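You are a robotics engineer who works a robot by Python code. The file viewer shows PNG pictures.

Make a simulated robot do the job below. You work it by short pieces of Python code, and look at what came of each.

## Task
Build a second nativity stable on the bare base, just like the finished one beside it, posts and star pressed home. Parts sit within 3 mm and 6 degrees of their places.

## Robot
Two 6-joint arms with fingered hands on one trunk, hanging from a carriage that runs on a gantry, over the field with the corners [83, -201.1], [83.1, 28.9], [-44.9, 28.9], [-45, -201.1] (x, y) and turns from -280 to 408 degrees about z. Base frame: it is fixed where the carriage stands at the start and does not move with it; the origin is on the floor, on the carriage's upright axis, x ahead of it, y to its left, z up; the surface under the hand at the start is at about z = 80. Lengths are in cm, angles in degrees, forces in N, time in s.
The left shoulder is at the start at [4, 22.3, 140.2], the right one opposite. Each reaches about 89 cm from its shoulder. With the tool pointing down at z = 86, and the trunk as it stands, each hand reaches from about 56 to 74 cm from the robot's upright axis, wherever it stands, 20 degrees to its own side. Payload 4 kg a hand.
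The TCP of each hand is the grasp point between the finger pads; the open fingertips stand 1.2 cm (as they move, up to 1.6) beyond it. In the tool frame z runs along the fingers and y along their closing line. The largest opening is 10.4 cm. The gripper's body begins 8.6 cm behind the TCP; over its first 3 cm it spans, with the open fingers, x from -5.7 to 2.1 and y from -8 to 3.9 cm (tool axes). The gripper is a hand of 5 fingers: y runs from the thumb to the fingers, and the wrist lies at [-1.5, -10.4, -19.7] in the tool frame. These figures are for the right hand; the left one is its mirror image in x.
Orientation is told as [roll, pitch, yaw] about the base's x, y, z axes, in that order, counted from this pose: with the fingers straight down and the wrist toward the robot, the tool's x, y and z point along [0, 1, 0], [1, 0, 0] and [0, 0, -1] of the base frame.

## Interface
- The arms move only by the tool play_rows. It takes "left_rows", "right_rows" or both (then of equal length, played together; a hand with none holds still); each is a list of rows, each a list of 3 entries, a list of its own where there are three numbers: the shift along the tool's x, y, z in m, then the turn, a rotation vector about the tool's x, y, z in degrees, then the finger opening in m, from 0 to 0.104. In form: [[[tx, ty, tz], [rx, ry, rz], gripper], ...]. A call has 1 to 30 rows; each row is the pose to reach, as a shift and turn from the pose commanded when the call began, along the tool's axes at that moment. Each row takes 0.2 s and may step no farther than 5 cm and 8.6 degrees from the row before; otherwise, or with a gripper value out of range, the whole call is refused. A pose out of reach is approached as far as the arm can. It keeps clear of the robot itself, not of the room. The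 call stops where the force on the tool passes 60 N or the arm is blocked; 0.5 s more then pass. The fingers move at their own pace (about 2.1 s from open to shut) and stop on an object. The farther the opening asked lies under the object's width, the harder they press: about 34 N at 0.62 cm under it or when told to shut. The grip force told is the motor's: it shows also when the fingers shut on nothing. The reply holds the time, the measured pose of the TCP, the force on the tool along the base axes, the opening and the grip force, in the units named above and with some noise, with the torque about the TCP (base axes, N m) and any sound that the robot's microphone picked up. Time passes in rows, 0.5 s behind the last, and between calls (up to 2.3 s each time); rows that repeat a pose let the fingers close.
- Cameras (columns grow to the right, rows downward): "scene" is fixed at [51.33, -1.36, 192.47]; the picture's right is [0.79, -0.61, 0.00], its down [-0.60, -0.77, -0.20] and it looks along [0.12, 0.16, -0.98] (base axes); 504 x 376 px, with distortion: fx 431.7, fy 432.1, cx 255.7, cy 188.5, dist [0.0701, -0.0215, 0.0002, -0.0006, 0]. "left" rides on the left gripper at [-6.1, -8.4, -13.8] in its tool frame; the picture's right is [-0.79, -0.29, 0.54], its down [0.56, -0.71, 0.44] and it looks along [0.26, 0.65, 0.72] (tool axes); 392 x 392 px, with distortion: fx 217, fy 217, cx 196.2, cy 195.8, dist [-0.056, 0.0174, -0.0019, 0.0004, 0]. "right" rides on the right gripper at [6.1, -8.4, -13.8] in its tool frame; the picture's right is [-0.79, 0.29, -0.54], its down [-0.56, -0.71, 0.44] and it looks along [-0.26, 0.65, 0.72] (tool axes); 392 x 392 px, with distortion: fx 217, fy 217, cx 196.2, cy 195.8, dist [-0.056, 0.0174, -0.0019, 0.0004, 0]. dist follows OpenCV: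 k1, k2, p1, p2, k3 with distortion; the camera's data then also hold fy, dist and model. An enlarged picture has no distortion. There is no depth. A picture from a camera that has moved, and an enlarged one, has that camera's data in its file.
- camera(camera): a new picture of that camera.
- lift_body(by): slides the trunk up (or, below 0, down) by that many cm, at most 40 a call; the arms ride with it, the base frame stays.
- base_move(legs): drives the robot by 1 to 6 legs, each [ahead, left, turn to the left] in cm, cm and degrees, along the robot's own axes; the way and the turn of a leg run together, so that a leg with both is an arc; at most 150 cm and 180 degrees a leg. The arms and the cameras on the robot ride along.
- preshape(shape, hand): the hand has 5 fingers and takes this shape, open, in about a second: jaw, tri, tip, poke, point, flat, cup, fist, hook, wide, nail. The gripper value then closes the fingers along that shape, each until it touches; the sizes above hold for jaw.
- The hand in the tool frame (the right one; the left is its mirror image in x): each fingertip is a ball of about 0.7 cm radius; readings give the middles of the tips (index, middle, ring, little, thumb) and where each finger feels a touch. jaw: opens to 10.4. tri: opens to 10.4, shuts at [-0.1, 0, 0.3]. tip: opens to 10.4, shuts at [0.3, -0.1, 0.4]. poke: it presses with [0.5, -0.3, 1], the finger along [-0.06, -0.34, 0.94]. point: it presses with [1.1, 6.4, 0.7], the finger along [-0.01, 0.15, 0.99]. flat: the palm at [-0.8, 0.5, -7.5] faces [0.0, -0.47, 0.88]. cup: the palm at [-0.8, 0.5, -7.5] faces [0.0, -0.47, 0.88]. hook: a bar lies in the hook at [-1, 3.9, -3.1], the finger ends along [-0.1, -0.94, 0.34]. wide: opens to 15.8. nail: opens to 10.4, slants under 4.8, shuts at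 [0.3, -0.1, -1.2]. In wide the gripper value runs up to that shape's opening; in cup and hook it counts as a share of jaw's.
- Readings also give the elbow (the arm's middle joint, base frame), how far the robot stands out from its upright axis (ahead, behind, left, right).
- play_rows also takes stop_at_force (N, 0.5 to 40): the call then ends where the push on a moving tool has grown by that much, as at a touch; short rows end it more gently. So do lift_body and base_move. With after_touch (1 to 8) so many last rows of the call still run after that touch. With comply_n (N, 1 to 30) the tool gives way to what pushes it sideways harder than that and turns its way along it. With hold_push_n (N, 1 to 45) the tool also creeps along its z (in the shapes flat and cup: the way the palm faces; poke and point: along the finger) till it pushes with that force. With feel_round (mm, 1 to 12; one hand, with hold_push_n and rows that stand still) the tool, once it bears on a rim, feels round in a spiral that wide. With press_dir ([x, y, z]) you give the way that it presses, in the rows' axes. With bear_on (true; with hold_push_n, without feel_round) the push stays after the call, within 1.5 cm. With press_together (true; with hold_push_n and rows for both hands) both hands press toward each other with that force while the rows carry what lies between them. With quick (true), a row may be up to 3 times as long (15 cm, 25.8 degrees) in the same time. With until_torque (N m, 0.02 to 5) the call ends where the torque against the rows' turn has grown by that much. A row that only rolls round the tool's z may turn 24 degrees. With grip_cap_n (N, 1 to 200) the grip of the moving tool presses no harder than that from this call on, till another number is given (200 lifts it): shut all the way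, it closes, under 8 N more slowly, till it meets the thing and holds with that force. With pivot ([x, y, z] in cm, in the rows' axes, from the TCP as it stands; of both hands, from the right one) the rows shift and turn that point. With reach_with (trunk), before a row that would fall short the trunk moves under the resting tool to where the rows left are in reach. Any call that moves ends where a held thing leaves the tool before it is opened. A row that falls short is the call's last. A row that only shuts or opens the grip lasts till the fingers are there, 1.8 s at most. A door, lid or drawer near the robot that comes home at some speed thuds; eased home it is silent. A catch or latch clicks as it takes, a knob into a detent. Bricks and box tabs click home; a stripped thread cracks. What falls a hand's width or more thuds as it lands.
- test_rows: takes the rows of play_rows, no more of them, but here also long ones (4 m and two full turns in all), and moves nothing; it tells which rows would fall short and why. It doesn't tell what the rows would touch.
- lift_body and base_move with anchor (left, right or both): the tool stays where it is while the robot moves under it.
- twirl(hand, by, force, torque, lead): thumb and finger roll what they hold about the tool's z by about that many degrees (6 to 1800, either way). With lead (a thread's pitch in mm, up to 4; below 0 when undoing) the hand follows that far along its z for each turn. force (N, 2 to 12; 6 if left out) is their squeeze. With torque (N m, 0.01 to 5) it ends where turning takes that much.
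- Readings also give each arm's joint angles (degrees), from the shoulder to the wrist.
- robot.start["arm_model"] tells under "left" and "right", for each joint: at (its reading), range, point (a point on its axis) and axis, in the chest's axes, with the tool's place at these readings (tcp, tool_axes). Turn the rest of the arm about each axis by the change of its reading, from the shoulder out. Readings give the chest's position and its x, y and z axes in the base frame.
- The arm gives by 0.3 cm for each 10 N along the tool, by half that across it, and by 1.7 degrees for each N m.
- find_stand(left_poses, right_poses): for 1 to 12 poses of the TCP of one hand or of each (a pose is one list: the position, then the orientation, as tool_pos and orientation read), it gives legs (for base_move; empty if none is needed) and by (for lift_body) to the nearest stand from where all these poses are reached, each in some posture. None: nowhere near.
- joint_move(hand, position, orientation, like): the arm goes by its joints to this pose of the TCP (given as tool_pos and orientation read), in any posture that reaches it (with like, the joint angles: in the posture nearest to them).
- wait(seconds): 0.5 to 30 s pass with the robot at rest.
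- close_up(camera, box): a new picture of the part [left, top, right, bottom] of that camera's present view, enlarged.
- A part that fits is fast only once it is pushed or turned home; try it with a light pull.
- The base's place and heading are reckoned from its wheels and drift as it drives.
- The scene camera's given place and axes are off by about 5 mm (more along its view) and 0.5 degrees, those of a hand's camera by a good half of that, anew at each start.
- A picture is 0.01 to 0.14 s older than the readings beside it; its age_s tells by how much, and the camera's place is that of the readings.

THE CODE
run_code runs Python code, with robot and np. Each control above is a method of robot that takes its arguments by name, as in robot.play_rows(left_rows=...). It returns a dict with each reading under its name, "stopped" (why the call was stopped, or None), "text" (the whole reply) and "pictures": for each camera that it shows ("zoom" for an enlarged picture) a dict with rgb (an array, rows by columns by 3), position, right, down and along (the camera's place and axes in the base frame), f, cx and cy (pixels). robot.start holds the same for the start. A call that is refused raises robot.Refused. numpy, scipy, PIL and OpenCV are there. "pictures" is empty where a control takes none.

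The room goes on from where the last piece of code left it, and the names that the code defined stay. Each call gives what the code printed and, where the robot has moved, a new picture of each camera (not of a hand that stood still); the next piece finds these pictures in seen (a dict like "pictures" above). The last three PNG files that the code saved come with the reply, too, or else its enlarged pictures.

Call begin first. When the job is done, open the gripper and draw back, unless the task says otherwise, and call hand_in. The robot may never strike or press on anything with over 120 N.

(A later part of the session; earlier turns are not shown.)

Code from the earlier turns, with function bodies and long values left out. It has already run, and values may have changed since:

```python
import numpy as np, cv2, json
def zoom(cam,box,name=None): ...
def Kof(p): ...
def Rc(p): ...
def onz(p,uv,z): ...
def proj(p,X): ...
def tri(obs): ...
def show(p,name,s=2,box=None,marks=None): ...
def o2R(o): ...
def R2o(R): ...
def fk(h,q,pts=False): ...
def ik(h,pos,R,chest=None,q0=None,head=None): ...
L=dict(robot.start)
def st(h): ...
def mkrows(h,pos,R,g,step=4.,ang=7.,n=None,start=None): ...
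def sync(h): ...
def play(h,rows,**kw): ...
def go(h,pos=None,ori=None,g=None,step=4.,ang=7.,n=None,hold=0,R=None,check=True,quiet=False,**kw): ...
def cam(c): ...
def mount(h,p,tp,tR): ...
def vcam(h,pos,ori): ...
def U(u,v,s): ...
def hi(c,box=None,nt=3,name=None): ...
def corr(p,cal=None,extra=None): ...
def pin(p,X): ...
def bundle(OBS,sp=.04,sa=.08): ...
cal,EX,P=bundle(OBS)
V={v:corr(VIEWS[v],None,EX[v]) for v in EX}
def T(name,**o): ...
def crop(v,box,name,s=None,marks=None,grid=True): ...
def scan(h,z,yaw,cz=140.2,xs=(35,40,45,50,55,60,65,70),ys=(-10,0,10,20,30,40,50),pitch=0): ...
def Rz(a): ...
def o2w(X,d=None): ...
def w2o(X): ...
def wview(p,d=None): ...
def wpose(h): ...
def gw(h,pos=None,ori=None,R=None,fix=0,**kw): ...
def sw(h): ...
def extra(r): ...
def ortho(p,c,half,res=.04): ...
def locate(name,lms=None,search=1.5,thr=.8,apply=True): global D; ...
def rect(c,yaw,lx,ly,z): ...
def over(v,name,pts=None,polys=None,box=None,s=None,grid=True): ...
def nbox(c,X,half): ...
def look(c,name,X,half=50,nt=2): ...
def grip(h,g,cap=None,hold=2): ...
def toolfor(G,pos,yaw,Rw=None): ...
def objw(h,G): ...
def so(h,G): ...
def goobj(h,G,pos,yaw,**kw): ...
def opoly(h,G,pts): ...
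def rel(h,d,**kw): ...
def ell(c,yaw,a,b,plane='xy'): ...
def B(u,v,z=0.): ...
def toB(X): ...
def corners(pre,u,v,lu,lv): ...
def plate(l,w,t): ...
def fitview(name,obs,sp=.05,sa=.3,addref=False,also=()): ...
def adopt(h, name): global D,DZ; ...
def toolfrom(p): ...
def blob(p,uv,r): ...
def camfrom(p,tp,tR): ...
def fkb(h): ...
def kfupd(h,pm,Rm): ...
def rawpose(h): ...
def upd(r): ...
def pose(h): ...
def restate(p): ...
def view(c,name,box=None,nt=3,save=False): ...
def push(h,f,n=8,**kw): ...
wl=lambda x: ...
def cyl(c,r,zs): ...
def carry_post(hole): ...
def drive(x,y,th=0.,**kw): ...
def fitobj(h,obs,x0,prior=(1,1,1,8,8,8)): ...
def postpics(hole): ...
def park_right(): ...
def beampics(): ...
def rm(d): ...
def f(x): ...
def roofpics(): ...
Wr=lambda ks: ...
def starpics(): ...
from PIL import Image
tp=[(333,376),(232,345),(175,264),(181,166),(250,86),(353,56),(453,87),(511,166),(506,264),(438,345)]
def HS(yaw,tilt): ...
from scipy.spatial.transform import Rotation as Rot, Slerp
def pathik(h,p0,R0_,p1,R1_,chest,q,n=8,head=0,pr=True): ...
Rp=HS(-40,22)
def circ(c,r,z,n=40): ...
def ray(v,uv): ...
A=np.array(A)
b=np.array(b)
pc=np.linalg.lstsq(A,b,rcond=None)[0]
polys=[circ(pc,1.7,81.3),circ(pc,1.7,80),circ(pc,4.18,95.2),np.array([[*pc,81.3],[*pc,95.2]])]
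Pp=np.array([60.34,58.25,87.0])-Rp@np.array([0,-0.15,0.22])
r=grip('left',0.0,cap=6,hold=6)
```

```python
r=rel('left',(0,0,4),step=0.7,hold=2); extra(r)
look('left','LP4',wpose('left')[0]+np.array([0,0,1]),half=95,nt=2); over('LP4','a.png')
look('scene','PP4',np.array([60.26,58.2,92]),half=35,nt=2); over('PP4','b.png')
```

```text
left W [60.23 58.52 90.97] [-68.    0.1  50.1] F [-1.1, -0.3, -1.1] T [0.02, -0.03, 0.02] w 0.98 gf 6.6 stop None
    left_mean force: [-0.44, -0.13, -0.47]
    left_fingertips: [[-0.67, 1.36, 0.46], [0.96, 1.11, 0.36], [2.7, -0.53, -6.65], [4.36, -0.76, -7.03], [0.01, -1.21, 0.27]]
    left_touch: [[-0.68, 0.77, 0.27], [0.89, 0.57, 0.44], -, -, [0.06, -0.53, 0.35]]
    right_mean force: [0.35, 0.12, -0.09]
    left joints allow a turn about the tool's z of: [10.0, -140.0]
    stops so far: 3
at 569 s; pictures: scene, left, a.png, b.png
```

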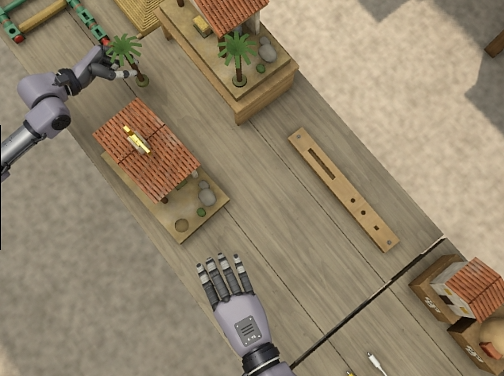

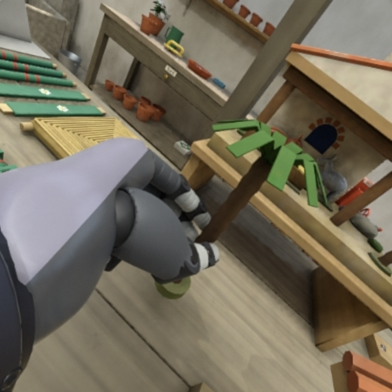

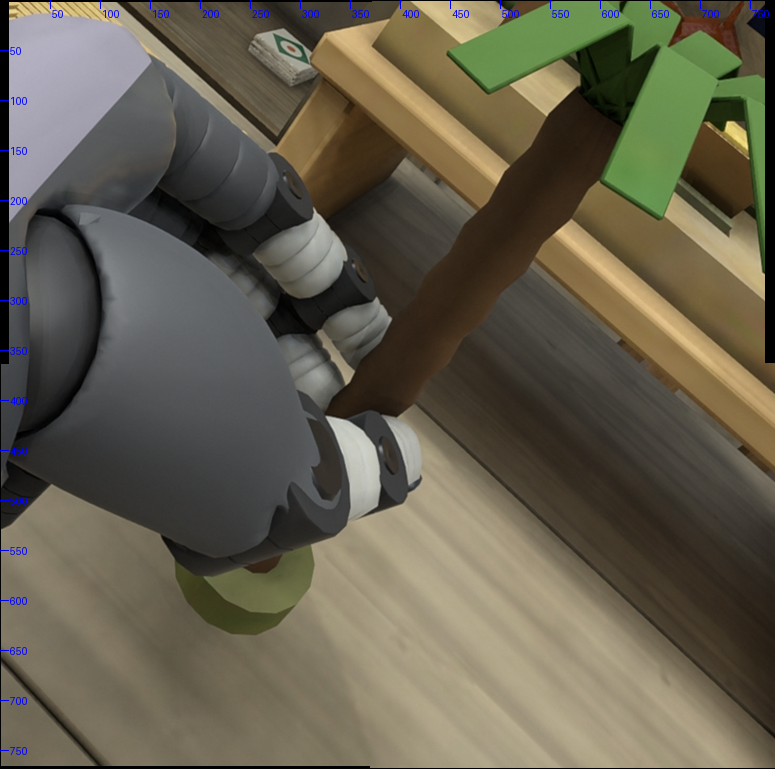

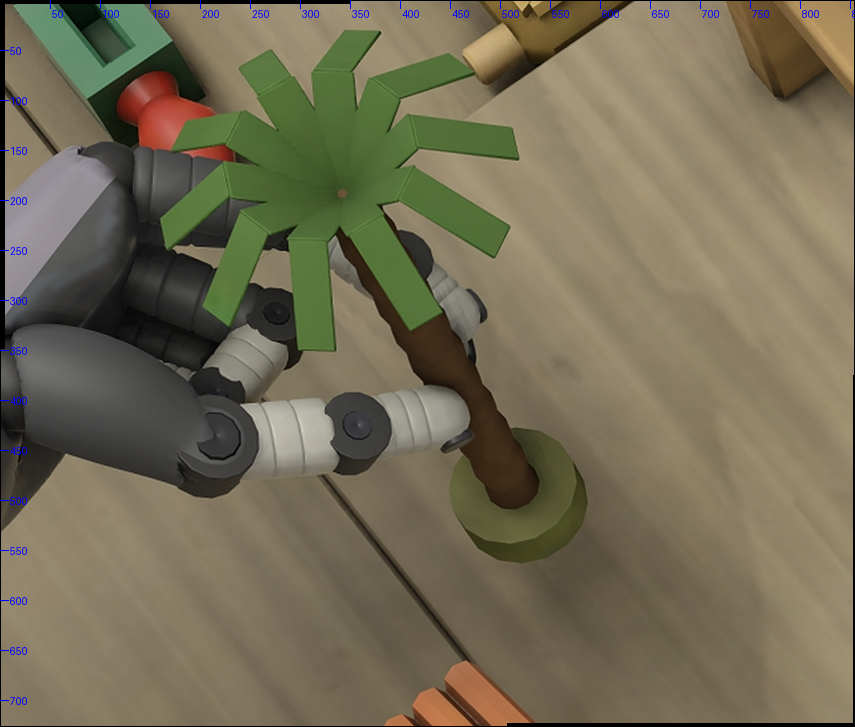

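```python
from scipy.optimize import least_squares
pc=np.array([60.34,58.25])
def zon(v,uv,c):
    o,d=ray(v,uv); s=((c-o[:2])@d[:2])/(d[:2]@d[:2]); return (o+s*d)[2]
hc=zon(V['PP2'],(345,219),pc)-80; hf=zon(V['PP2'],(486,464),pc)-80
ht=zon(V['PP2'],np.mean(tp,0),pc)-80
X=np.array([onz(V['PP2'],t,80+ht) for t in tp]); ang=np.degrees(np.arctan2(X[:,1]-pc[1],X[:,0]-pc[0])); rt=np.linalg.norm(X[:,:2]-pc,axis=1).mean()
print(hc,hf,ht,rt,ang)
tips=np.c_[X[:,:2]-pc,np.full(10,ht)]   # object frame = world axes when it stood on the table
def fitpalm(pts,sil,x0):
    def res(x):
        R=Rot.from_rotvec(x[3:]).as_matrix(); out=[]
        for nm,m,uv in pts:
            v=V[nm]; Xw=x[:3]+R@np.array(m,float); o,d=ray(v,uv); e=np.cross(d,Xw-o); out+=list(e)
        for nm,(rad,zz),uv in sil:
            v=V[nm]; o,d=ray(v,uv)
            if zz is None:   # cylinder about the axis
                n=np.cross(d,R[:,2]); n/=np.linalg.norm(n); out.append(abs(n@(x[:3]-o))-rad)
            else:            # rim circle at height zz
                c=x[:3]+R[:,2]*zz; s=((c-o)@R[:,2])/(d@R[:,2]); out.append((np.linalg.norm(o+s*d-c)-rad)*0.7)
        return np.array(out)
    s=least_squares(res,x0); return s.x[:3],Rot.from_rotvec(s.x[3:]).as_matrix(),res(s.x),s.x
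tp4=[(317,351),(216,316),(163,234),(178,136),(255,59),(363,31),(462,63),(516,143),(503,242),(427,321)]
pts=[('PP4',tips[i],tp4[i]) for i in range(10)]+[('PP4',(0,0,hc),(342,193)),('PP4',(0,0,hf),(513.5,485.5))]
t,R,e,xs=fitpalm(pts,[],np.array([60.3,58.2,84,0,0,0]))
print(t,R[:,2],np.abs(e).max())
print(pin(V['LP4'],t+tips@R.T))
```

```text
14.645400088756347 0.9010369910519671 14.815079714796383 4.208717443060635 [-128.52 -164.54  159.46  123.71   87.46   51.82   15.71  -20.2   -56.09
  -92.38]
[60.6  57.99 84.1 ] [-0.    0.07  1.  ] 0.029050431453548242
[[776.2  274.41]
 [621.23 195.42]
 [457.61  66.1 ]
 [387.47 -25.46]
 [415.41 -48.97]
 [495.98 -21.05]
 [598.47  38.35]
 [701.39 114.17]
 [787.93 195.55]
 [828.34 262.77]]
at 569 s; pictures: none, as the robot has not moved
```

```python
pts2=pts+[('LP4',tips[1],(632,200)),('LP4',tips[2],(469,73))]
sil=[('LP4',(1.7,hf),(314,570)),('LP4',(1.7,hf),(270,613)),('LP4',(1.7,0),(245,635)),('LP4',(1.7,0),(180,590))]
t,R,e,xs=fitpalm(pts2,sil,xs)
print(t,R[:,2],np.abs(e).max(),e[-10:], np.degrees(xs[3:]))
pw,Rw=wpose('left'); Gp=(Rw.T@(t-pw),Rw.T@R); print(Gp)
def ppoly(t,R):
    f=lambda A:t+A@R.T
    return [f(circ((0,0),1.7,0)),f(circ((0,0),1.7,hf)),f(np.array([[0,0,0],[0,0,hc]])),f(np.r_[tips,tips[:1]])]
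over('LP4','a.png',polys=ppoly(t,R)); over('PP4','b.png',polys=ppoly(t,R))
```

```text
[60.61 57.89 84.2 ] [-0.    0.07  1.  ] 0.08052269234262877 [ 0.   -0.05  0.04  0.03 -0.06  0.08  0.05 -0.02  0.03  0.01] [-3.93 -0.22 -2.7 ]
(array([ 6.02, -0.25,  3.17]), array([[-0.3 ,  0.29, -0.91],
       [ 0.6 ,  0.8 ,  0.05],
       [ 0.74, -0.53, -0.42]]))
at 569 s; pictures: a.png, b.png
```

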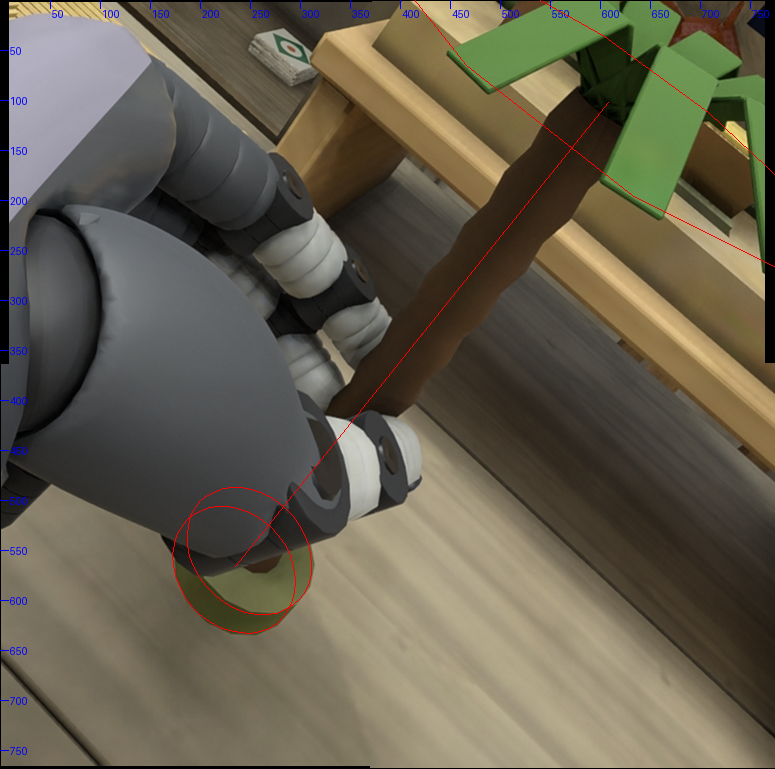

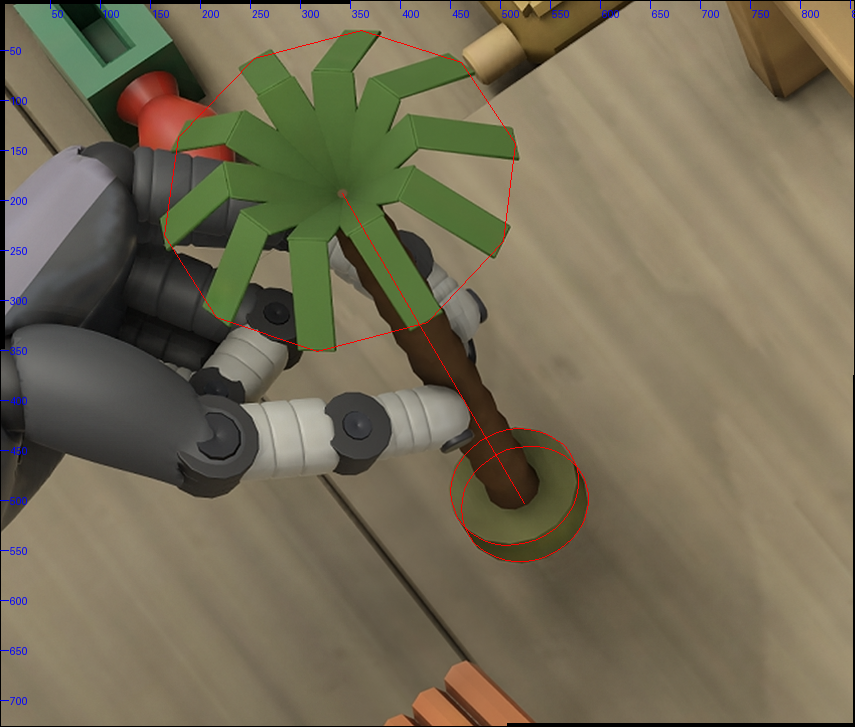

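```python
def toolfor2(G,pos,yaw):
    Ro=Rot.from_euler('z',yaw,degrees=True).as_matrix(); Rt=Ro@G[1].T; return np.array(pos,float)-Rt@G[0],Rt
pt,Rt=toolfor2(Gp,(40.5,57,104.2),42.8); print(pt,R2o(Rt),Rt[:,2])
q=pathik('left',pw+np.array([-13.7,0,20]),Rw,pt,Rt,(-19.6,21.3,147.1),np.array(L['left_joint angles']),n=10,head=0.7)
for ch in ((-14,-15,127),(-12,-15,127),(-14,-15,124)):
    p2,R2=toolfor2(Gp,(45.68,21.08,81.4),42.8)
    q_,e,m=ik('left',p2,R2,chest=np.array(ch),q0=q,head=0.7); print(ch,np.round(q_),np.max(e).round(2),round(m))
    for pos,o in (((46,-8,102),(0,-35,85)),((46,-8,100),(0,-30,85)),((44,-5,100),(0,-30,80))):
        Rr2=o2R(o)
        q_,e,m=ik('right',np.array(pos),Rr2,chest=np.array(ch),head=.7); print('   R',pos,o,np.round(q_),np.max(e).round(2),round(m), 'cam',np.array(pos)+Rr2@np.array([6.1,-8.4,-13.8]),Rr2@np.array([-.26,.65,.72]))
```

```text
[ 40.14  56.88 111.  ] [-65.4   -2.84  95.55] [ 0.9   0.11 -0.42]
left 0.0 [ 14.  18.   0.  85.  24. -26.  69.] 0.0 41.0
left 0.1 [ 12.  15.   0.  86.  10. -26.  81.] 0.0 38.0
left 0.2 [ 11.  13.   0.  86.  -3. -26.  92.] 0.0 36.0
left 0.3 [  9.  10.   0.  86. -16. -27. 102.] 0.0 33.0
left 0.4 [  9.   8.   0.  87. -27. -28. 112.] 0.0 31.0
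left 0.5 [  8.   6.   0.  87. -36. -31. 120.] 0.0 29.0
left 0.6 [  8.   4.   0.  86. -45. -34. 126.] 0.0 27.0
left 0.7 [  7.   2.   0.  86. -52. -37. 131.] 0.0 25.0
left 0.8 [  7.   0.   0.  86. -58. -41. 136.] 0.0 23.0
left 0.9 [  8.  -2.   0.  85. -63. -45. 140.] 0.0 21.0
left 1.0 [  8.  -3.   0.  84. -68. -49. 143.] 0.0 20.0
(-14, -15, 127) [  7.  -2.   0.  80. -71. -47. 149.] 0.0 21
   R (46, -8, 102) (0, -35, 85) [ 42. -14.   0.  79.  58. -92. -58.] 0.0 9 cam [ 38.63 -22.21 108.49] [ 0.34  0.92 -0.22]
   R (46, -8, 100) (0, -30, 85) [ 42. -16.   0.  77.  52. -93. -60.] 0.0 7 cam [ 38.69 -21.59 107.75] [ 0.34  0.9  -0.3 ]
   R (44, -5, 100) (0, -30, 80) [ 36. -22.   0.  85.  43. -91. -56.] 0.0 1 cam [ 35.53 -17.9  107.75] [ 0.42  0.86 -0.3 ]
(-12, -15, 127) [  4.  -2.   0.  84. -70. -47. 148.] 0.0 21
   R (46, -8, 102) (0, -35, 85) [ 38. -15.   0.  85.  57. -94. -56.] 0.0 8 cam [ 38.63 -22.21 108.49] [ 0.34  0.92 -0.22]
   R (46, -8, 100) (0, -30, 85) [ 38. -17.   0.  83.  51. -95. -58.] 0.0 6 cam [ 38.69 -21.59 107.75] [ 0.34  0.9  -0.3 ]
   R (44, -5, 100) (0, -30, 80) [ 33. -23.   0.  89.  43. -94. -56.] 0.51 0 cam [ 35.53 -17.9  107.75] [ 0.42  0.86 -0.3 ]
(-14, -15, 124) [  7.  -3.   0.  86. -67. -49. 142.] 0.0 20
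   R (46, -8, 102) (0, -35, 85) [ 43. -14.   0.  81.  58. -93. -55.] 0.0 9 cam [ 38.63 -22.21 108.49] [ 0.34  0.92 -0.22]
   R (46, -8, 100) (0, -30, 85) [ 44. -16.   0.  79.  52. -95. -56.] 0.0 7 cam [ 38.69 -21.59 107.75] [ 0.34  0.9  -0.3 ]
   R (44, -5, 100) (0, -30, 80) [ 38. -23.   0.  87.  42. -94. -53.] 0.03 0 cam [ 35.53 -17.9  107.75] [ 0.42  0.86 -0.3 ]
at 569 s; pictures: none, as the robot has not moved
```

```python
r=robot.lift_body(by=20); upd(r); print(r['stopped']); sw('left'); extra(r)
drive(-20,21.3)
pt,Rt=toolfor2(Gp,(39.8,57,104.2),42.8)
r=gw('left',pt,R=Rt,ang=4); extra(r)
```

```text
None
left W [ 60.28  58.45 111.05] [-68.    0.1  50.1] F [0.4, -1.0, 0.0] T [0.04, 0.0, -0.03] w 0.98 gf 6.5 stop None
    left_fingertips: [[-0.67, 1.36, 0.46], [0.96, 1.11, 0.36], [2.7, -0.53, -6.65], [4.36, -0.76, -7.03], [0.01, -1.21, 0.27]]
    left_touch: [[-0.68, 0.68, 0.35], [0.92, 0.6, 0.49], -, -, [0.0, -0.55, 0.19]]
    stops so far: 3
drive [-19.61, 21.3, 0.6] [-19.6, 21.35, 146.96] [0.9999, 0.0115, -0.0002] None
left W [ 39.36  56.74 110.82] [-65.5  -2.9  95.6] F [-1.2, 0.2, -0.7] T [0.03, -0.02, 0.0] w 0.86 gf 5.9 stop None
    left_fingertips: [[-0.72, 1.22, 0.47], [1.03, 0.95, 0.33], [2.66, -0.32, -6.66], [4.32, -0.73, -7.04], [-0.03, -1.29, 0.33]]
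    left_touch: [[-0.69, 0.76, 0.3], [0.85, 0.47, 0.54], -, -, [0.01, -0.74, 0.44]]
    left joints allow a turn about the tool's z of: [90.0, -70.0]
    stops so far: 3
at 577 s; pictures: scene, right, left
```

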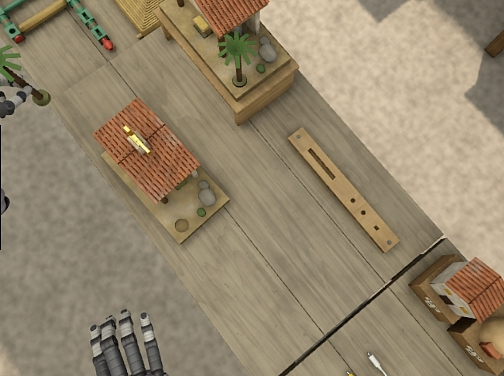

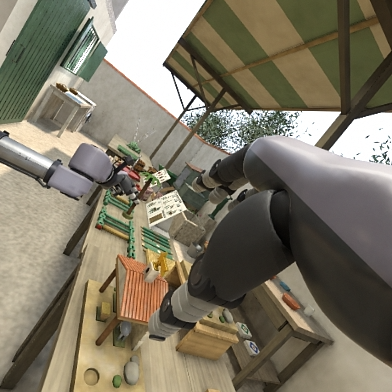

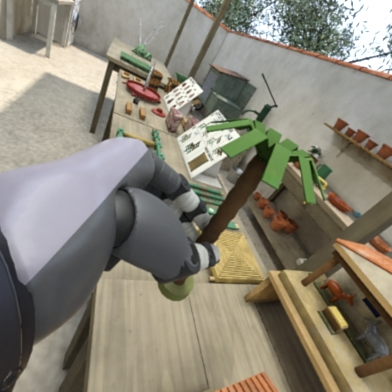

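```python
pw,Rw=wpose('left')
look('left','LP5',pw+np.array([0,0,1]),half=95,nt=2); over('LP5','a.png',polys=ppoly(pw+Rw@Gp[0],Rw@Gp[1]))
r=robot.wait(seconds=2); upd(r); sw('left'); extra(r)
look('left','LP6',pw+np.array([0,0,1]),half=95,nt=2); over('LP6','b.png',polys=ppoly(pw+Rw@Gp[0],Rw@Gp[1]))
print(V['S1']['rgb'].shape)
```

```text
left W [ 39.44  56.81 110.89] [-65.4  -3.   95.5] F [0.2, -0.1, 0.0] T [-0.01, 0.03, 0.03] w 0.92 gf 6.3 stop None
    left_mean force: [0.03, 0.12, -0.44]
    left_fingertips: [[-0.77, 1.28, 0.42], [1.03, 0.95, 0.33], [2.66, -0.32, -6.66], [4.32, -0.73, -7.04], [0.02, -1.18, 0.3]]
    left_touch: [[-0.67, 0.66, 0.26], [0.86, 0.49, 0.44], -, -, [-0.08, -0.73, 0.27]]
    right_mean force: [0.04, 0.07, 0.07]
    stops so far: 3
(1473, 1641, 3)
at 579 s; pictures: scene, a.png, b.png
```

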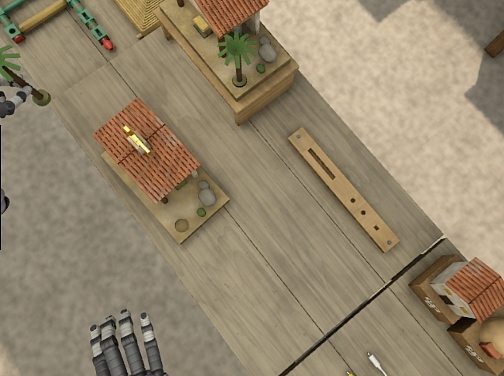

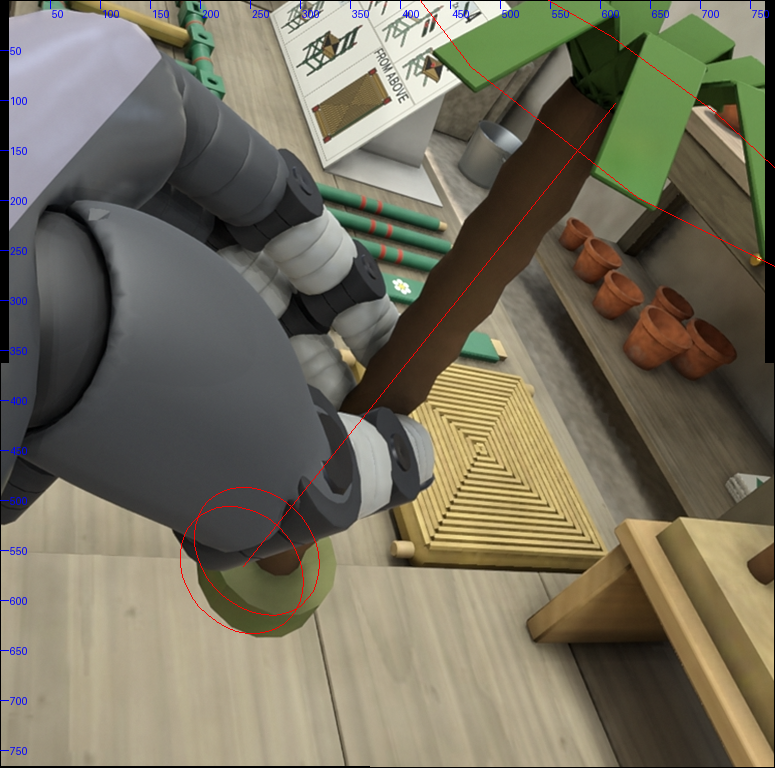

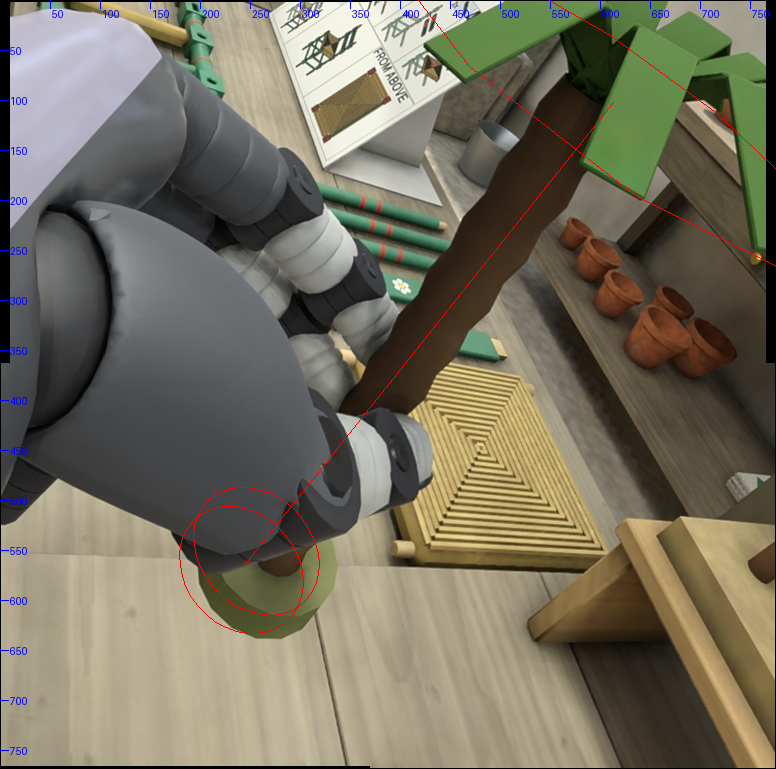

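```python
def fitpalm2(pts,sil,x0,thru=None):
    def res(x):
        R=Rot.from_rotvec(x[3:]).as_matrix(); out=[]
        for nm,m,uv in pts:
            v=V[nm]; Xw=x[:3]+R@np.array(m,float); o,d=ray(v,uv); out+=list(np.cross(d,Xw-o))
        for nm,(rad,zz),uv in sil:
            v=V[nm]; o,d=ray(v,uv)
            if zz is None:
                n=np.cross(d,R[:,2]); n/=np.linalg.norm(n); out.append(abs(n@(x[:3]-o))-rad)
            else:
                c=x[:3]+R[:,2]*zz; s=((c-o)@R[:,2])/(d@R[:,2]); out.append((np.linalg.norm(o+s*d-c)-rad)*0.7)
        if thru is not None: out+=list(np.cross(R[:,2],thru-x[:3]))
        return np.array(out)
    s=least_squares(res,x0); return s.x[:3],Rot.from_rotvec(s.x[3:]).as_matrix(),res(s.x),s.x
t0=pw+Rw@Gp[0]; R0p=Rw@Gp[1]
t,R,e,xs=fitpalm2([('LP6',tips[1],(612,181)),('LP6',tips[2],(445,63))],[('LP6',(1.7,hf),(336,570)),('LP6',(1.7,hf),(290,615)),('LP6',(1.7,0),(268,639)),('LP6',(1.7,0),(203,590))],np.r_[t0,Rot.from_matrix(R0p).as_rotvec()],thru=pw+Rw@np.array([0,0,0.42]))
print(t,R[:,2],e.round(2),np.degrees(xs[3:]))
tilt=np.degrees(np.arccos(R[2,2])); print('tilt',tilt)
assert tilt<9 and np.abs(e).max()<0.2
Gp2=(Rw.T@(t-pw),Rw.T@R)
print(onz(V['S1'],pin(V['S1'],np.array([43,60,80.]))[0],80))
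r=robot.lift_body(by=-18); upd(r); print(r['stopped'])
pt,Rt=toolfor2(Gp2,(43,60,81.2),42.8); print(pt,Rt[:,2])
r=gw('left',pt,R=Rt,ang=4)
r=rel('left',(0,0,-1.8),step=0.3,stop_at_force=1.5); extra(r)
```

```text
[ 40.12  56.72 104.16] [-0.06  0.01  1.  ] [-0.01 -0.01 -0.05  0.02  0.01  0.05  0.   -0.04  0.04 -0.02  0.01 -0.02
  0.  ] [-1.88 -2.77 43.24]
tilt 3.268207184512916
[43. 60. 80.]
None
[42.61 59.94 87.89] [ 0.88  0.11 -0.46]
left W [42.77 60.06 88.07] [-62.4  -3.8  94.8] F [-0.4, -0.1, 0.4] T [-0.01, -0.02, 0.0] w 0.92 gf 6.1 stop None
left W [42.71 59.93 87.05] [-62.4  -3.8  94.9] F [-0.3, -1.2, 0.1] T [0.0, 0.01, 0.01] w 0.95 gf 6.0 stop stopped in row 5 (left hand): the force on the tool changed by as much as was asked; the commanded pose now lies on the row's line, as far along as the tool got
    left_fingertips: [[-0.77, 1.28, 0.42], [1.03, 0.95, 0.33], [2.66, -0.32, -6.66], [4.32, -0.73, -7.04], [0.02, -1.18, 0.3]]
    left_touch: [[-0.7, 0.74, 0.33], [0.9, 0.53, 0.49], -, -, [0.05, -0.74, 0.28]]
    left joints allow a turn about the tool's z of: [50.0, -70.0]
    stops so far: 3
    stopped in row 5 (left hand): the force on the tool changed by as much as was asked; the commanded pose now lies on the row's line, as far along as the tool got
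at 584 s; pictures: scene, right, left
```

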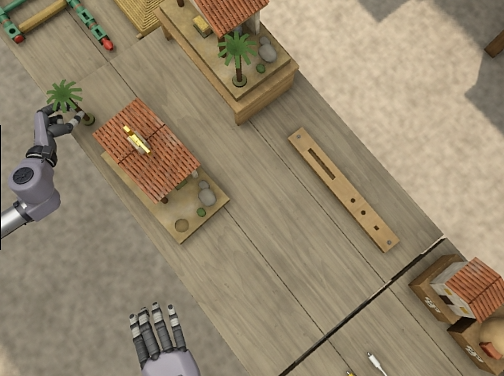

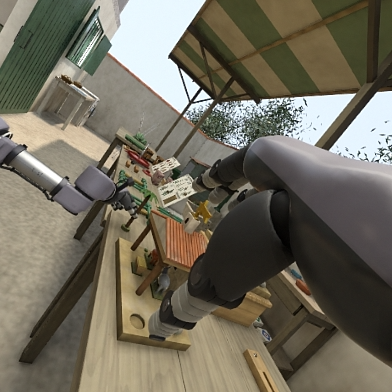

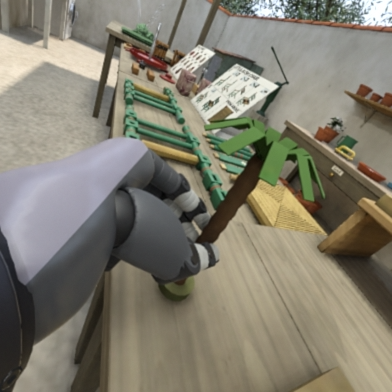

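```python
r=rel('left',(0,0,-0.15),n=2,hold=3); extra(r)
pw,Rw=wpose('left')
look('left','LP7',pw+np.array([0,0,1]),half=95,nt=2); over('LP7','a.png',polys=ppoly(pw+Rw@Gp2[0],Rw@Gp2[1]))
look('scene','PP7',np.array([43,60,88]),half=35,nt=2); over('PP7','b.png',polys=ppoly(pw+Rw@Gp2[0],Rw@Gp2[1]))
```

```text
left W [42.68 59.94 87.03] [-62.4  -3.8  94.9] F [-0.1, -0.5, 2.3] T [0.01, -0.01, -0.02] w 0.95 gf 6.2 stop None
    left_mean force: [-0.3, -0.64, 1.97]
    left_fingertips: [[-0.77, 1.28, 0.42], [1.03, 0.95, 0.33], [2.66, -0.32, -6.66], [4.32, -0.73, -7.04], [0.02, -1.18, 0.3]]
    left_touch: [[-0.68, 0.69, 0.3], [0.87, 0.43, 0.43], -, -, [0.02, -0.74, 0.37]]
    right_mean force: [-0.07, 0.11, -0.02]
    left joints allow a turn about the tool's z of: [50.0, -70.0]
    stops so far: 3
at 585 s; pictures: scene, a.png, b.png
```

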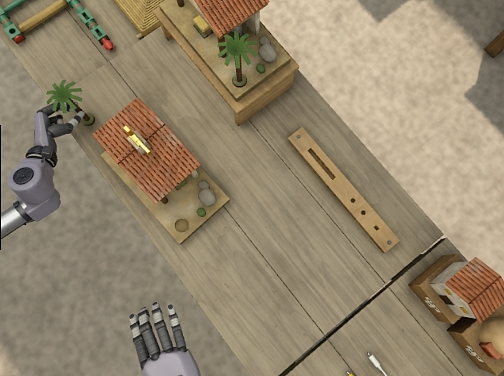

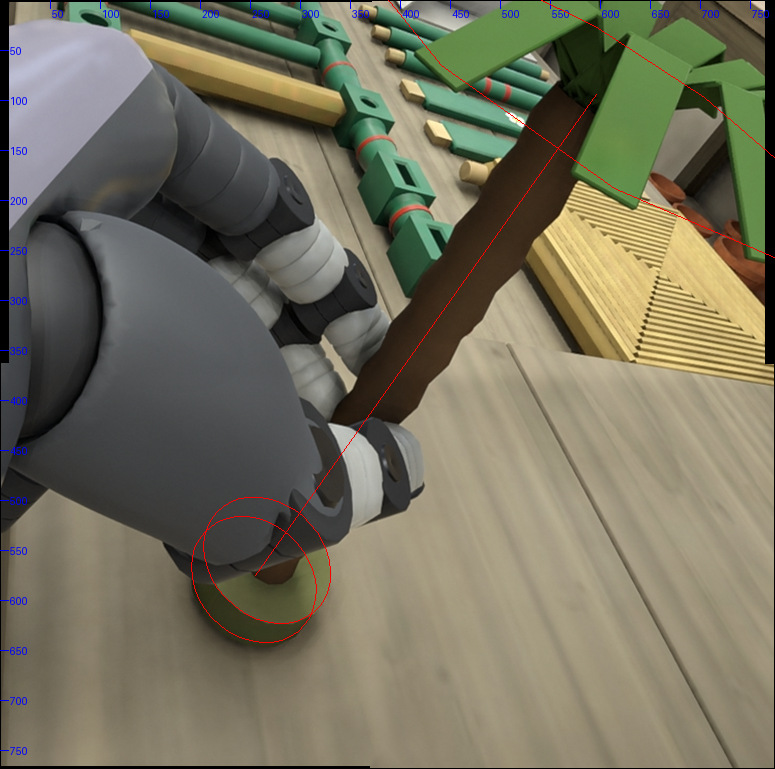

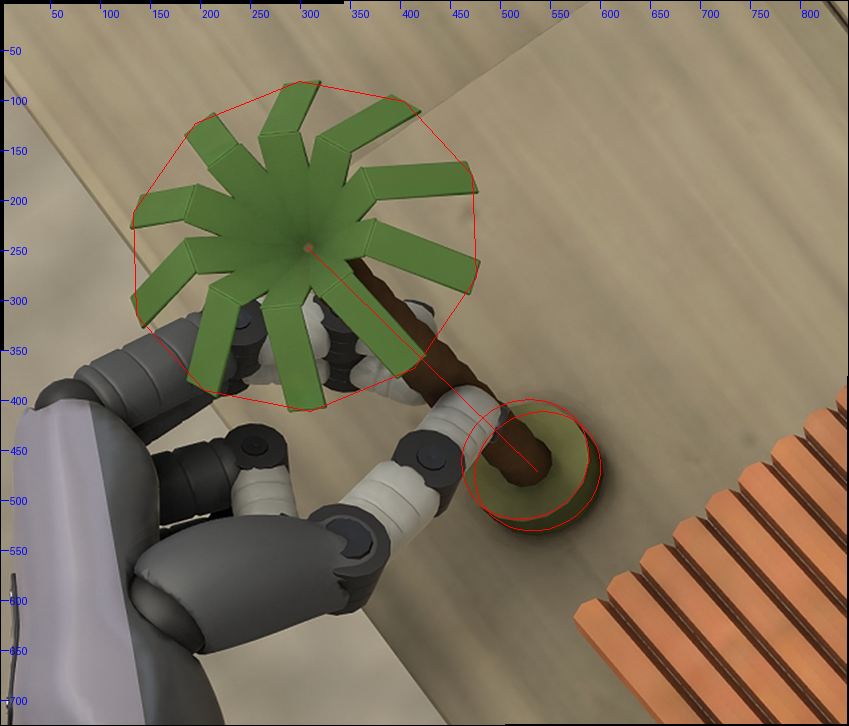

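```python
r=rel('left',(0,0,1.2),step=0.4,hold=1)
r=robot.wait(seconds=15); upd(r); sw('left'); extra(r)
pw,Rw=wpose('left')
look('left','LP8',pw+np.array([0,0,1]),half=95,nt=2); over('LP8','a.png',polys=ppoly(pw+Rw@Gp2[0],Rw@Gp2[1]))
look('scene','PP8',np.array([43,60,89]),half=35,nt=2); over('PP8','b.png',polys=ppoly(pw+Rw@Gp2[0],Rw@Gp2[1]))
```

```text
left W [42.64 60.01 88.1 ] [-62.3  -3.8  94.9] F [0.3, -0.5, 0.0] T [0.01, 0.0, 0.02] w 0.94 gf 6.1 stop None
left W [42.64 60.01 88.1 ] [-62.3  -3.8  94.9] F [0.1, -0.8, -0.8] T [0.03, 0.01, -0.03] w 0.94 gf 6.2 stop None
    left_mean force: [0.01, 0.01, -0.41]
    left_fingertips: [[-0.77, 1.28, 0.42], [1.03, 0.95, 0.33], [2.66, -0.32, -6.66], [4.32, -0.73, -7.04], [0.02, -1.18, 0.3]]
    left_touch: [[-0.76, 0.68, 0.25], [0.91, 0.55, 0.51], -, -, [-0.04, -0.73, 0.23]]
    right_mean force: [-0.02, 0.01, -0.04]
    stops so far: 3
at 601 s; pictures: scene, left, a.png, b.png
```

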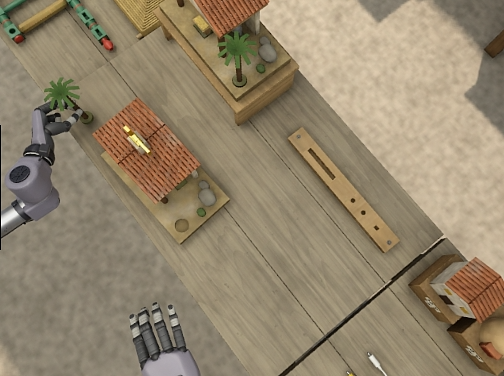

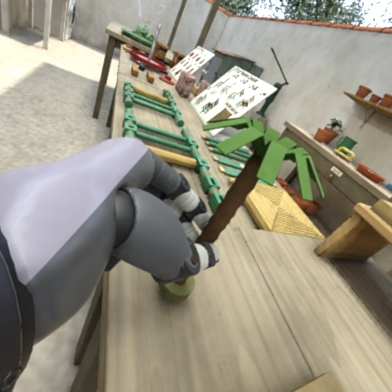

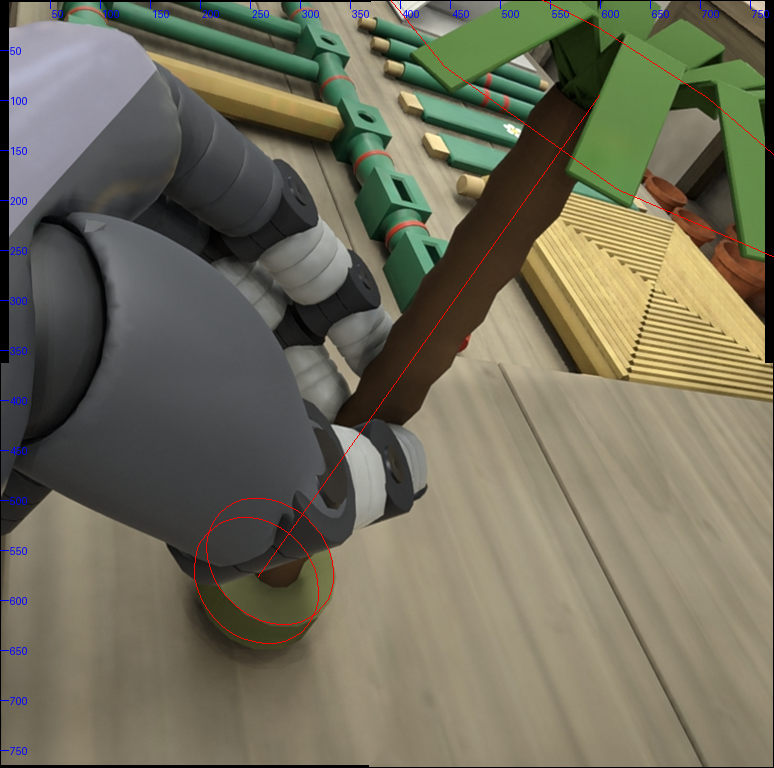

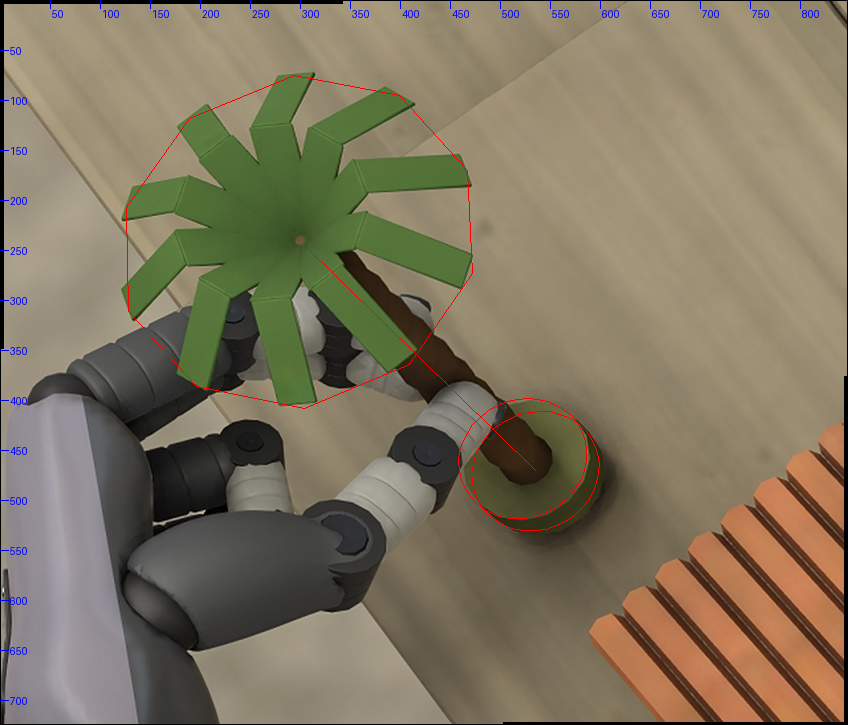

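```python
r=robot.lift_body(by=23); upd(r); print(r['stopped']); sw('left')
drive(-19.6,-21.0)
r=robot.wait(seconds=0.5); upd(r); sw('left'); extra(r); sw('right')
```

```text
None
left W [ 42.65  60.04 111.1 ] [-62.3  -3.7  94.9] F [0.3, 0.0, -1.1] T [0.0, 0.0, 0.01] w 0.94 gf 5.9 stop None
drive [-19.85, -20.45, 0.5] [-19.71, -20.44, 151.89] [1.0, 0.0084, -0.0001] None
left W [ 42.72  18.05 111.05] [-62.3  -3.7  94.7] F [0.8, 0.5, -0.6] T [-0.02, -0.01, 0.0] w 0.94 gf 5.6 stop None
    left_mean force: [0.01, -0.03, 0.09]
    left_fingertips: [[-0.77, 1.28, 0.42], [1.03, 0.95, 0.33], [2.66, -0.32, -6.66], [4.32, -0.73, -7.04], [0.02, -1.18, 0.3]]
    left_touch: [[-0.64, 0.74, 0.27], [0.81, 0.45, 0.51], -, -, [0.07, -0.69, 0.27]]
    right_mean force: [0.41, -0.02, -0.06]
    stops so far: 3
right W [ 31.65 -39.9  132.93] [ -0.5 -39.7  79.8] F [0.4, -0.2, 0.2] T [0.01, 0.01, -0.02] w 10.38 gf 0.1 stop None
at 608 s; pictures: scene, right, left
```

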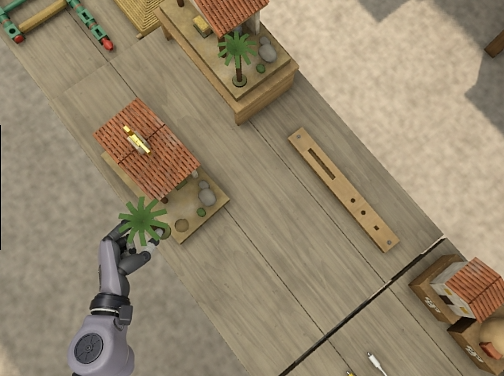

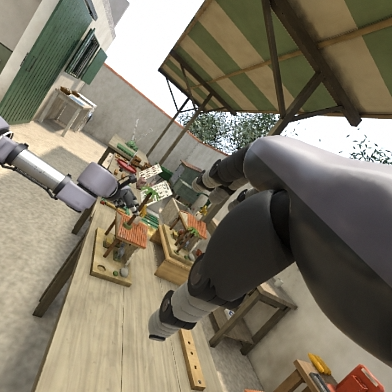

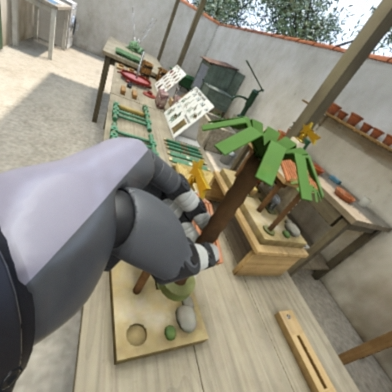

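```python
look('left','LP9',np.array([48,21,82.]),half=60,nt=2)
rec=[circ(P['pr'],1.85,82.02),np.array([P['bFL'],P['bFR'],P['bBR'],P['bBL']])]
over('LP9','a.png',polys=rec)
look('scene','SP9',np.array([48,21,82.]),half=35,nt=2)
over('SP9','b.png',polys=rec)
```

```text
at 608 s; pictures: a.png, b.png
```

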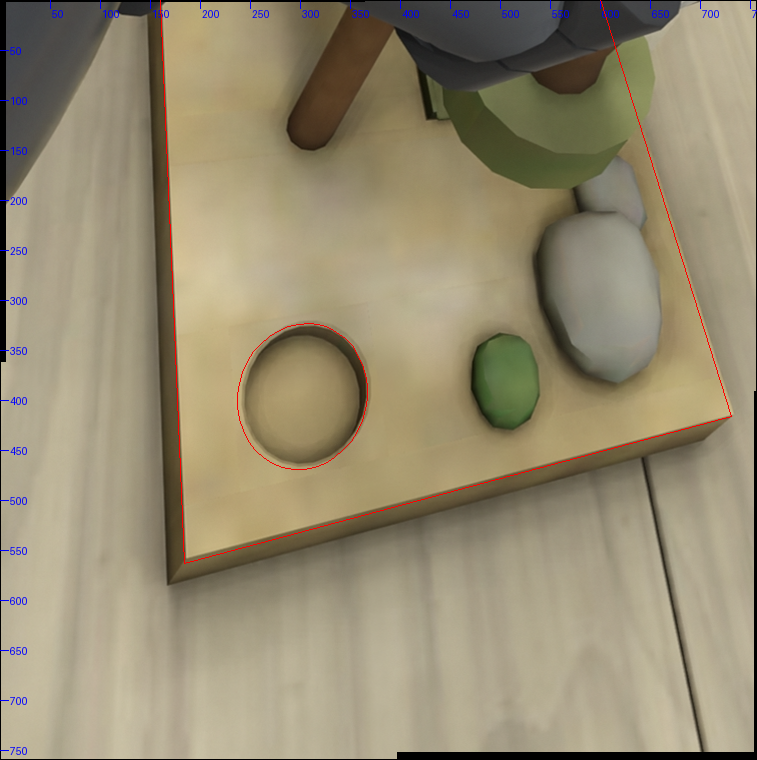

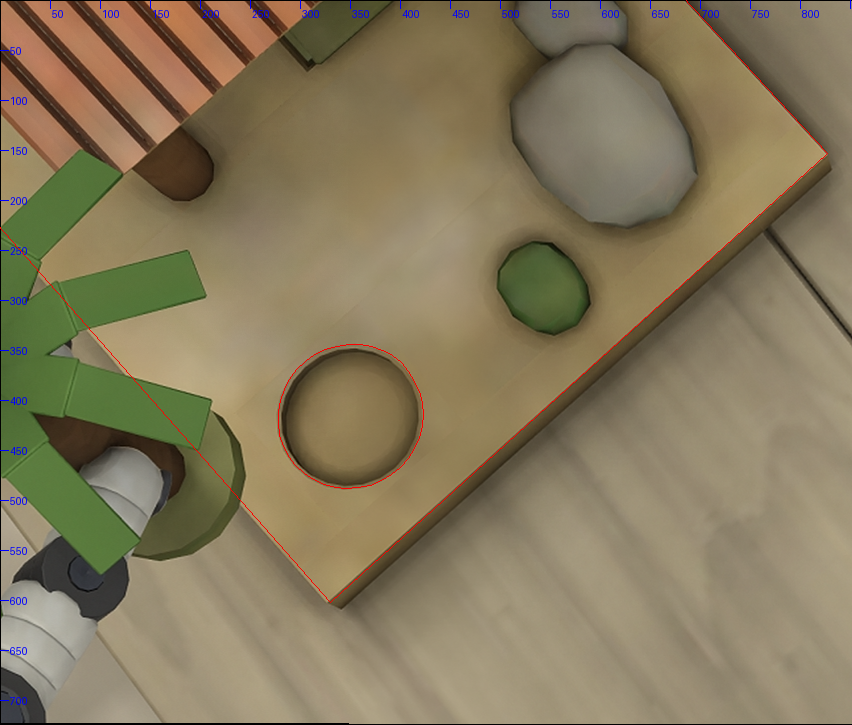

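```python
r=robot.lift_body(by=-20,stop_at_force=6); upd(r); print(r['stopped'],L['chest position']); sw('left')
PR=np.array([45.67,21.06])
pt,Rt=toolfor2(Gp2,(PR[0],PR[1]-0.3,83.4),42.8)
r=gw('left',pt,R=Rt,step=1.0,stop_at_force=3)
pt,Rt=toolfor2(Gp2,(PR[0],PR[1],82.7),42.8)
r=gw('left',pt,R=Rt,step=0.5,stop_at_force=3,fix=1); extra(r)
print(L['left_joint angles'])
pw,Rw=wpose('left')
rec=[circ(PR,1.76,82.02)]
look('left','LP10',pw+np.array([0,0,1]),half=95,nt=2); over('LP10','a.png',polys=ppoly(pw+Rw@Gp2[0],Rw@Gp2[1])+rec)
look('scene','PP10',np.array([45.7,21,89]),half=35,nt=2); over('PP10','b.png',polys=ppoly(pw+Rw@Gp2[0],Rw@Gp2[1])+rec)
```

```text
None [-19.7, -20.38, 132.33]
left W [42.71 18.19 91.25] [-62.3  -3.7  94.7] F [-0.3, 0.1, -1.3] T [-0.01, 0.0, 0.0] w 0.94 gf 5.8 stop None
left W [45.33 20.65 89.92] [-62.4  -3.7  94.7] F [0.6, -0.6, -0.1] T [0.0, -0.02, 0.0] w 0.94 gf 6.1 stop None
left W [45.29 20.97 89.41] [-62.   -4.   94.7] F [-0.2, -0.3, 0.3] T [0.03, 0.0, -0.02] w 0.94 gf 6.4 stop None
    left_fingertips: [[-0.77, 1.28, 0.42], [1.03, 0.95, 0.33], [2.66, -0.32, -6.66], [4.32, -0.73, -7.04], [0.02, -1.18, 0.3]]
    left_touch: [[-0.74, 0.73, 0.26], [0.89, 0.53, 0.48], -, -, [0.04, -0.75, 0.29]]
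    left joints allow a turn about the tool's z of: [40.0, -70.0]
    stops so far: 3
[18.0, 5.0, 0.0, 58.8, -70.6, -41.8, 157.1]
at 624 s; pictures: scene, right, left, a.png, b.png
```

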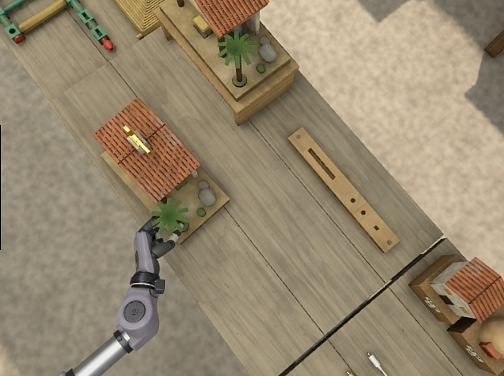

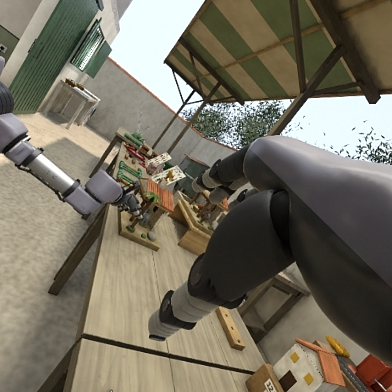

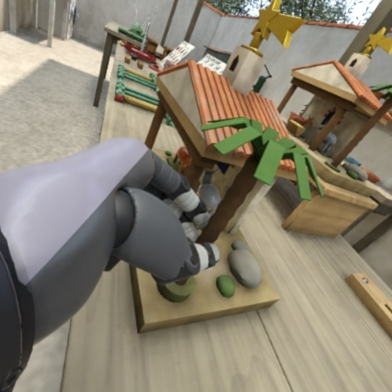

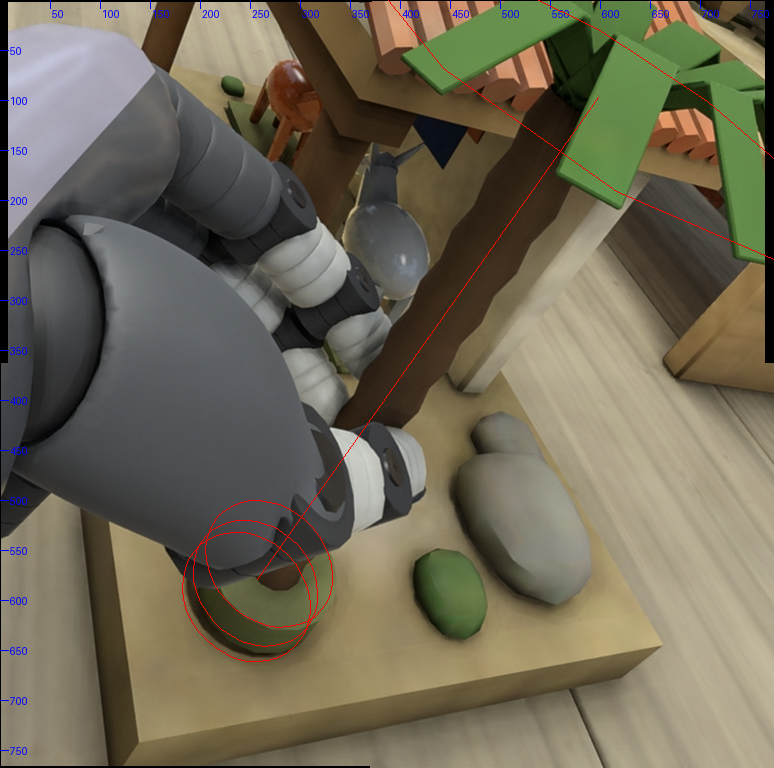

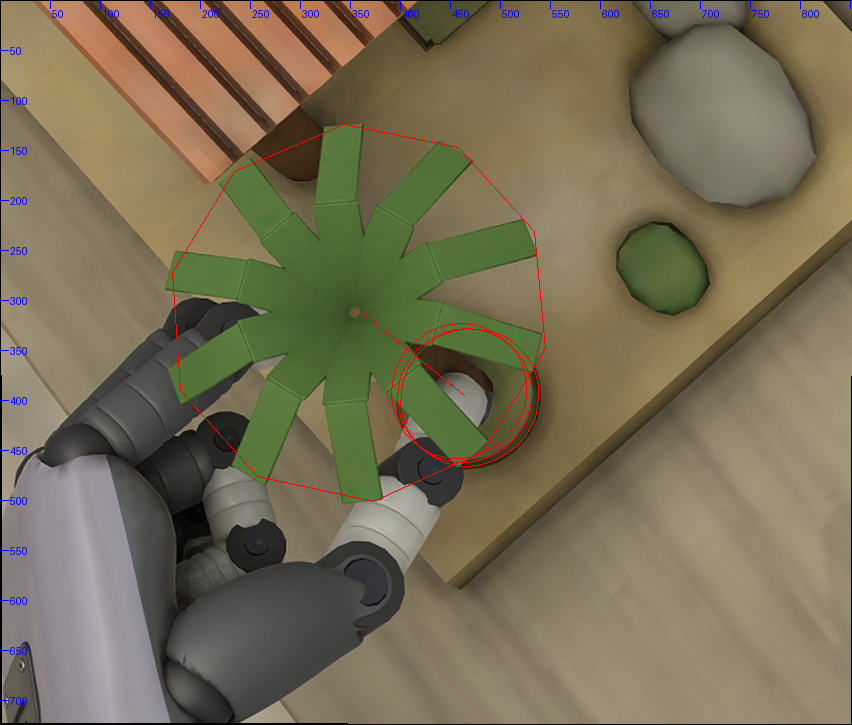

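```python
look('left','LF',np.array([45.7,21,82.5]),half=33,nt=1); over('LF','a.png',s=2)
look('scene','SF',np.array([45.7,21,82.5]),half=14,nt=1); over('SF','b.png',s=2)
look('right','RF',np.array([45.7,21,86]),half=33,nt=1); over('RF','c.png',s=2)
```

```text
at 624 s; pictures: a.png, b.png, c.png
```

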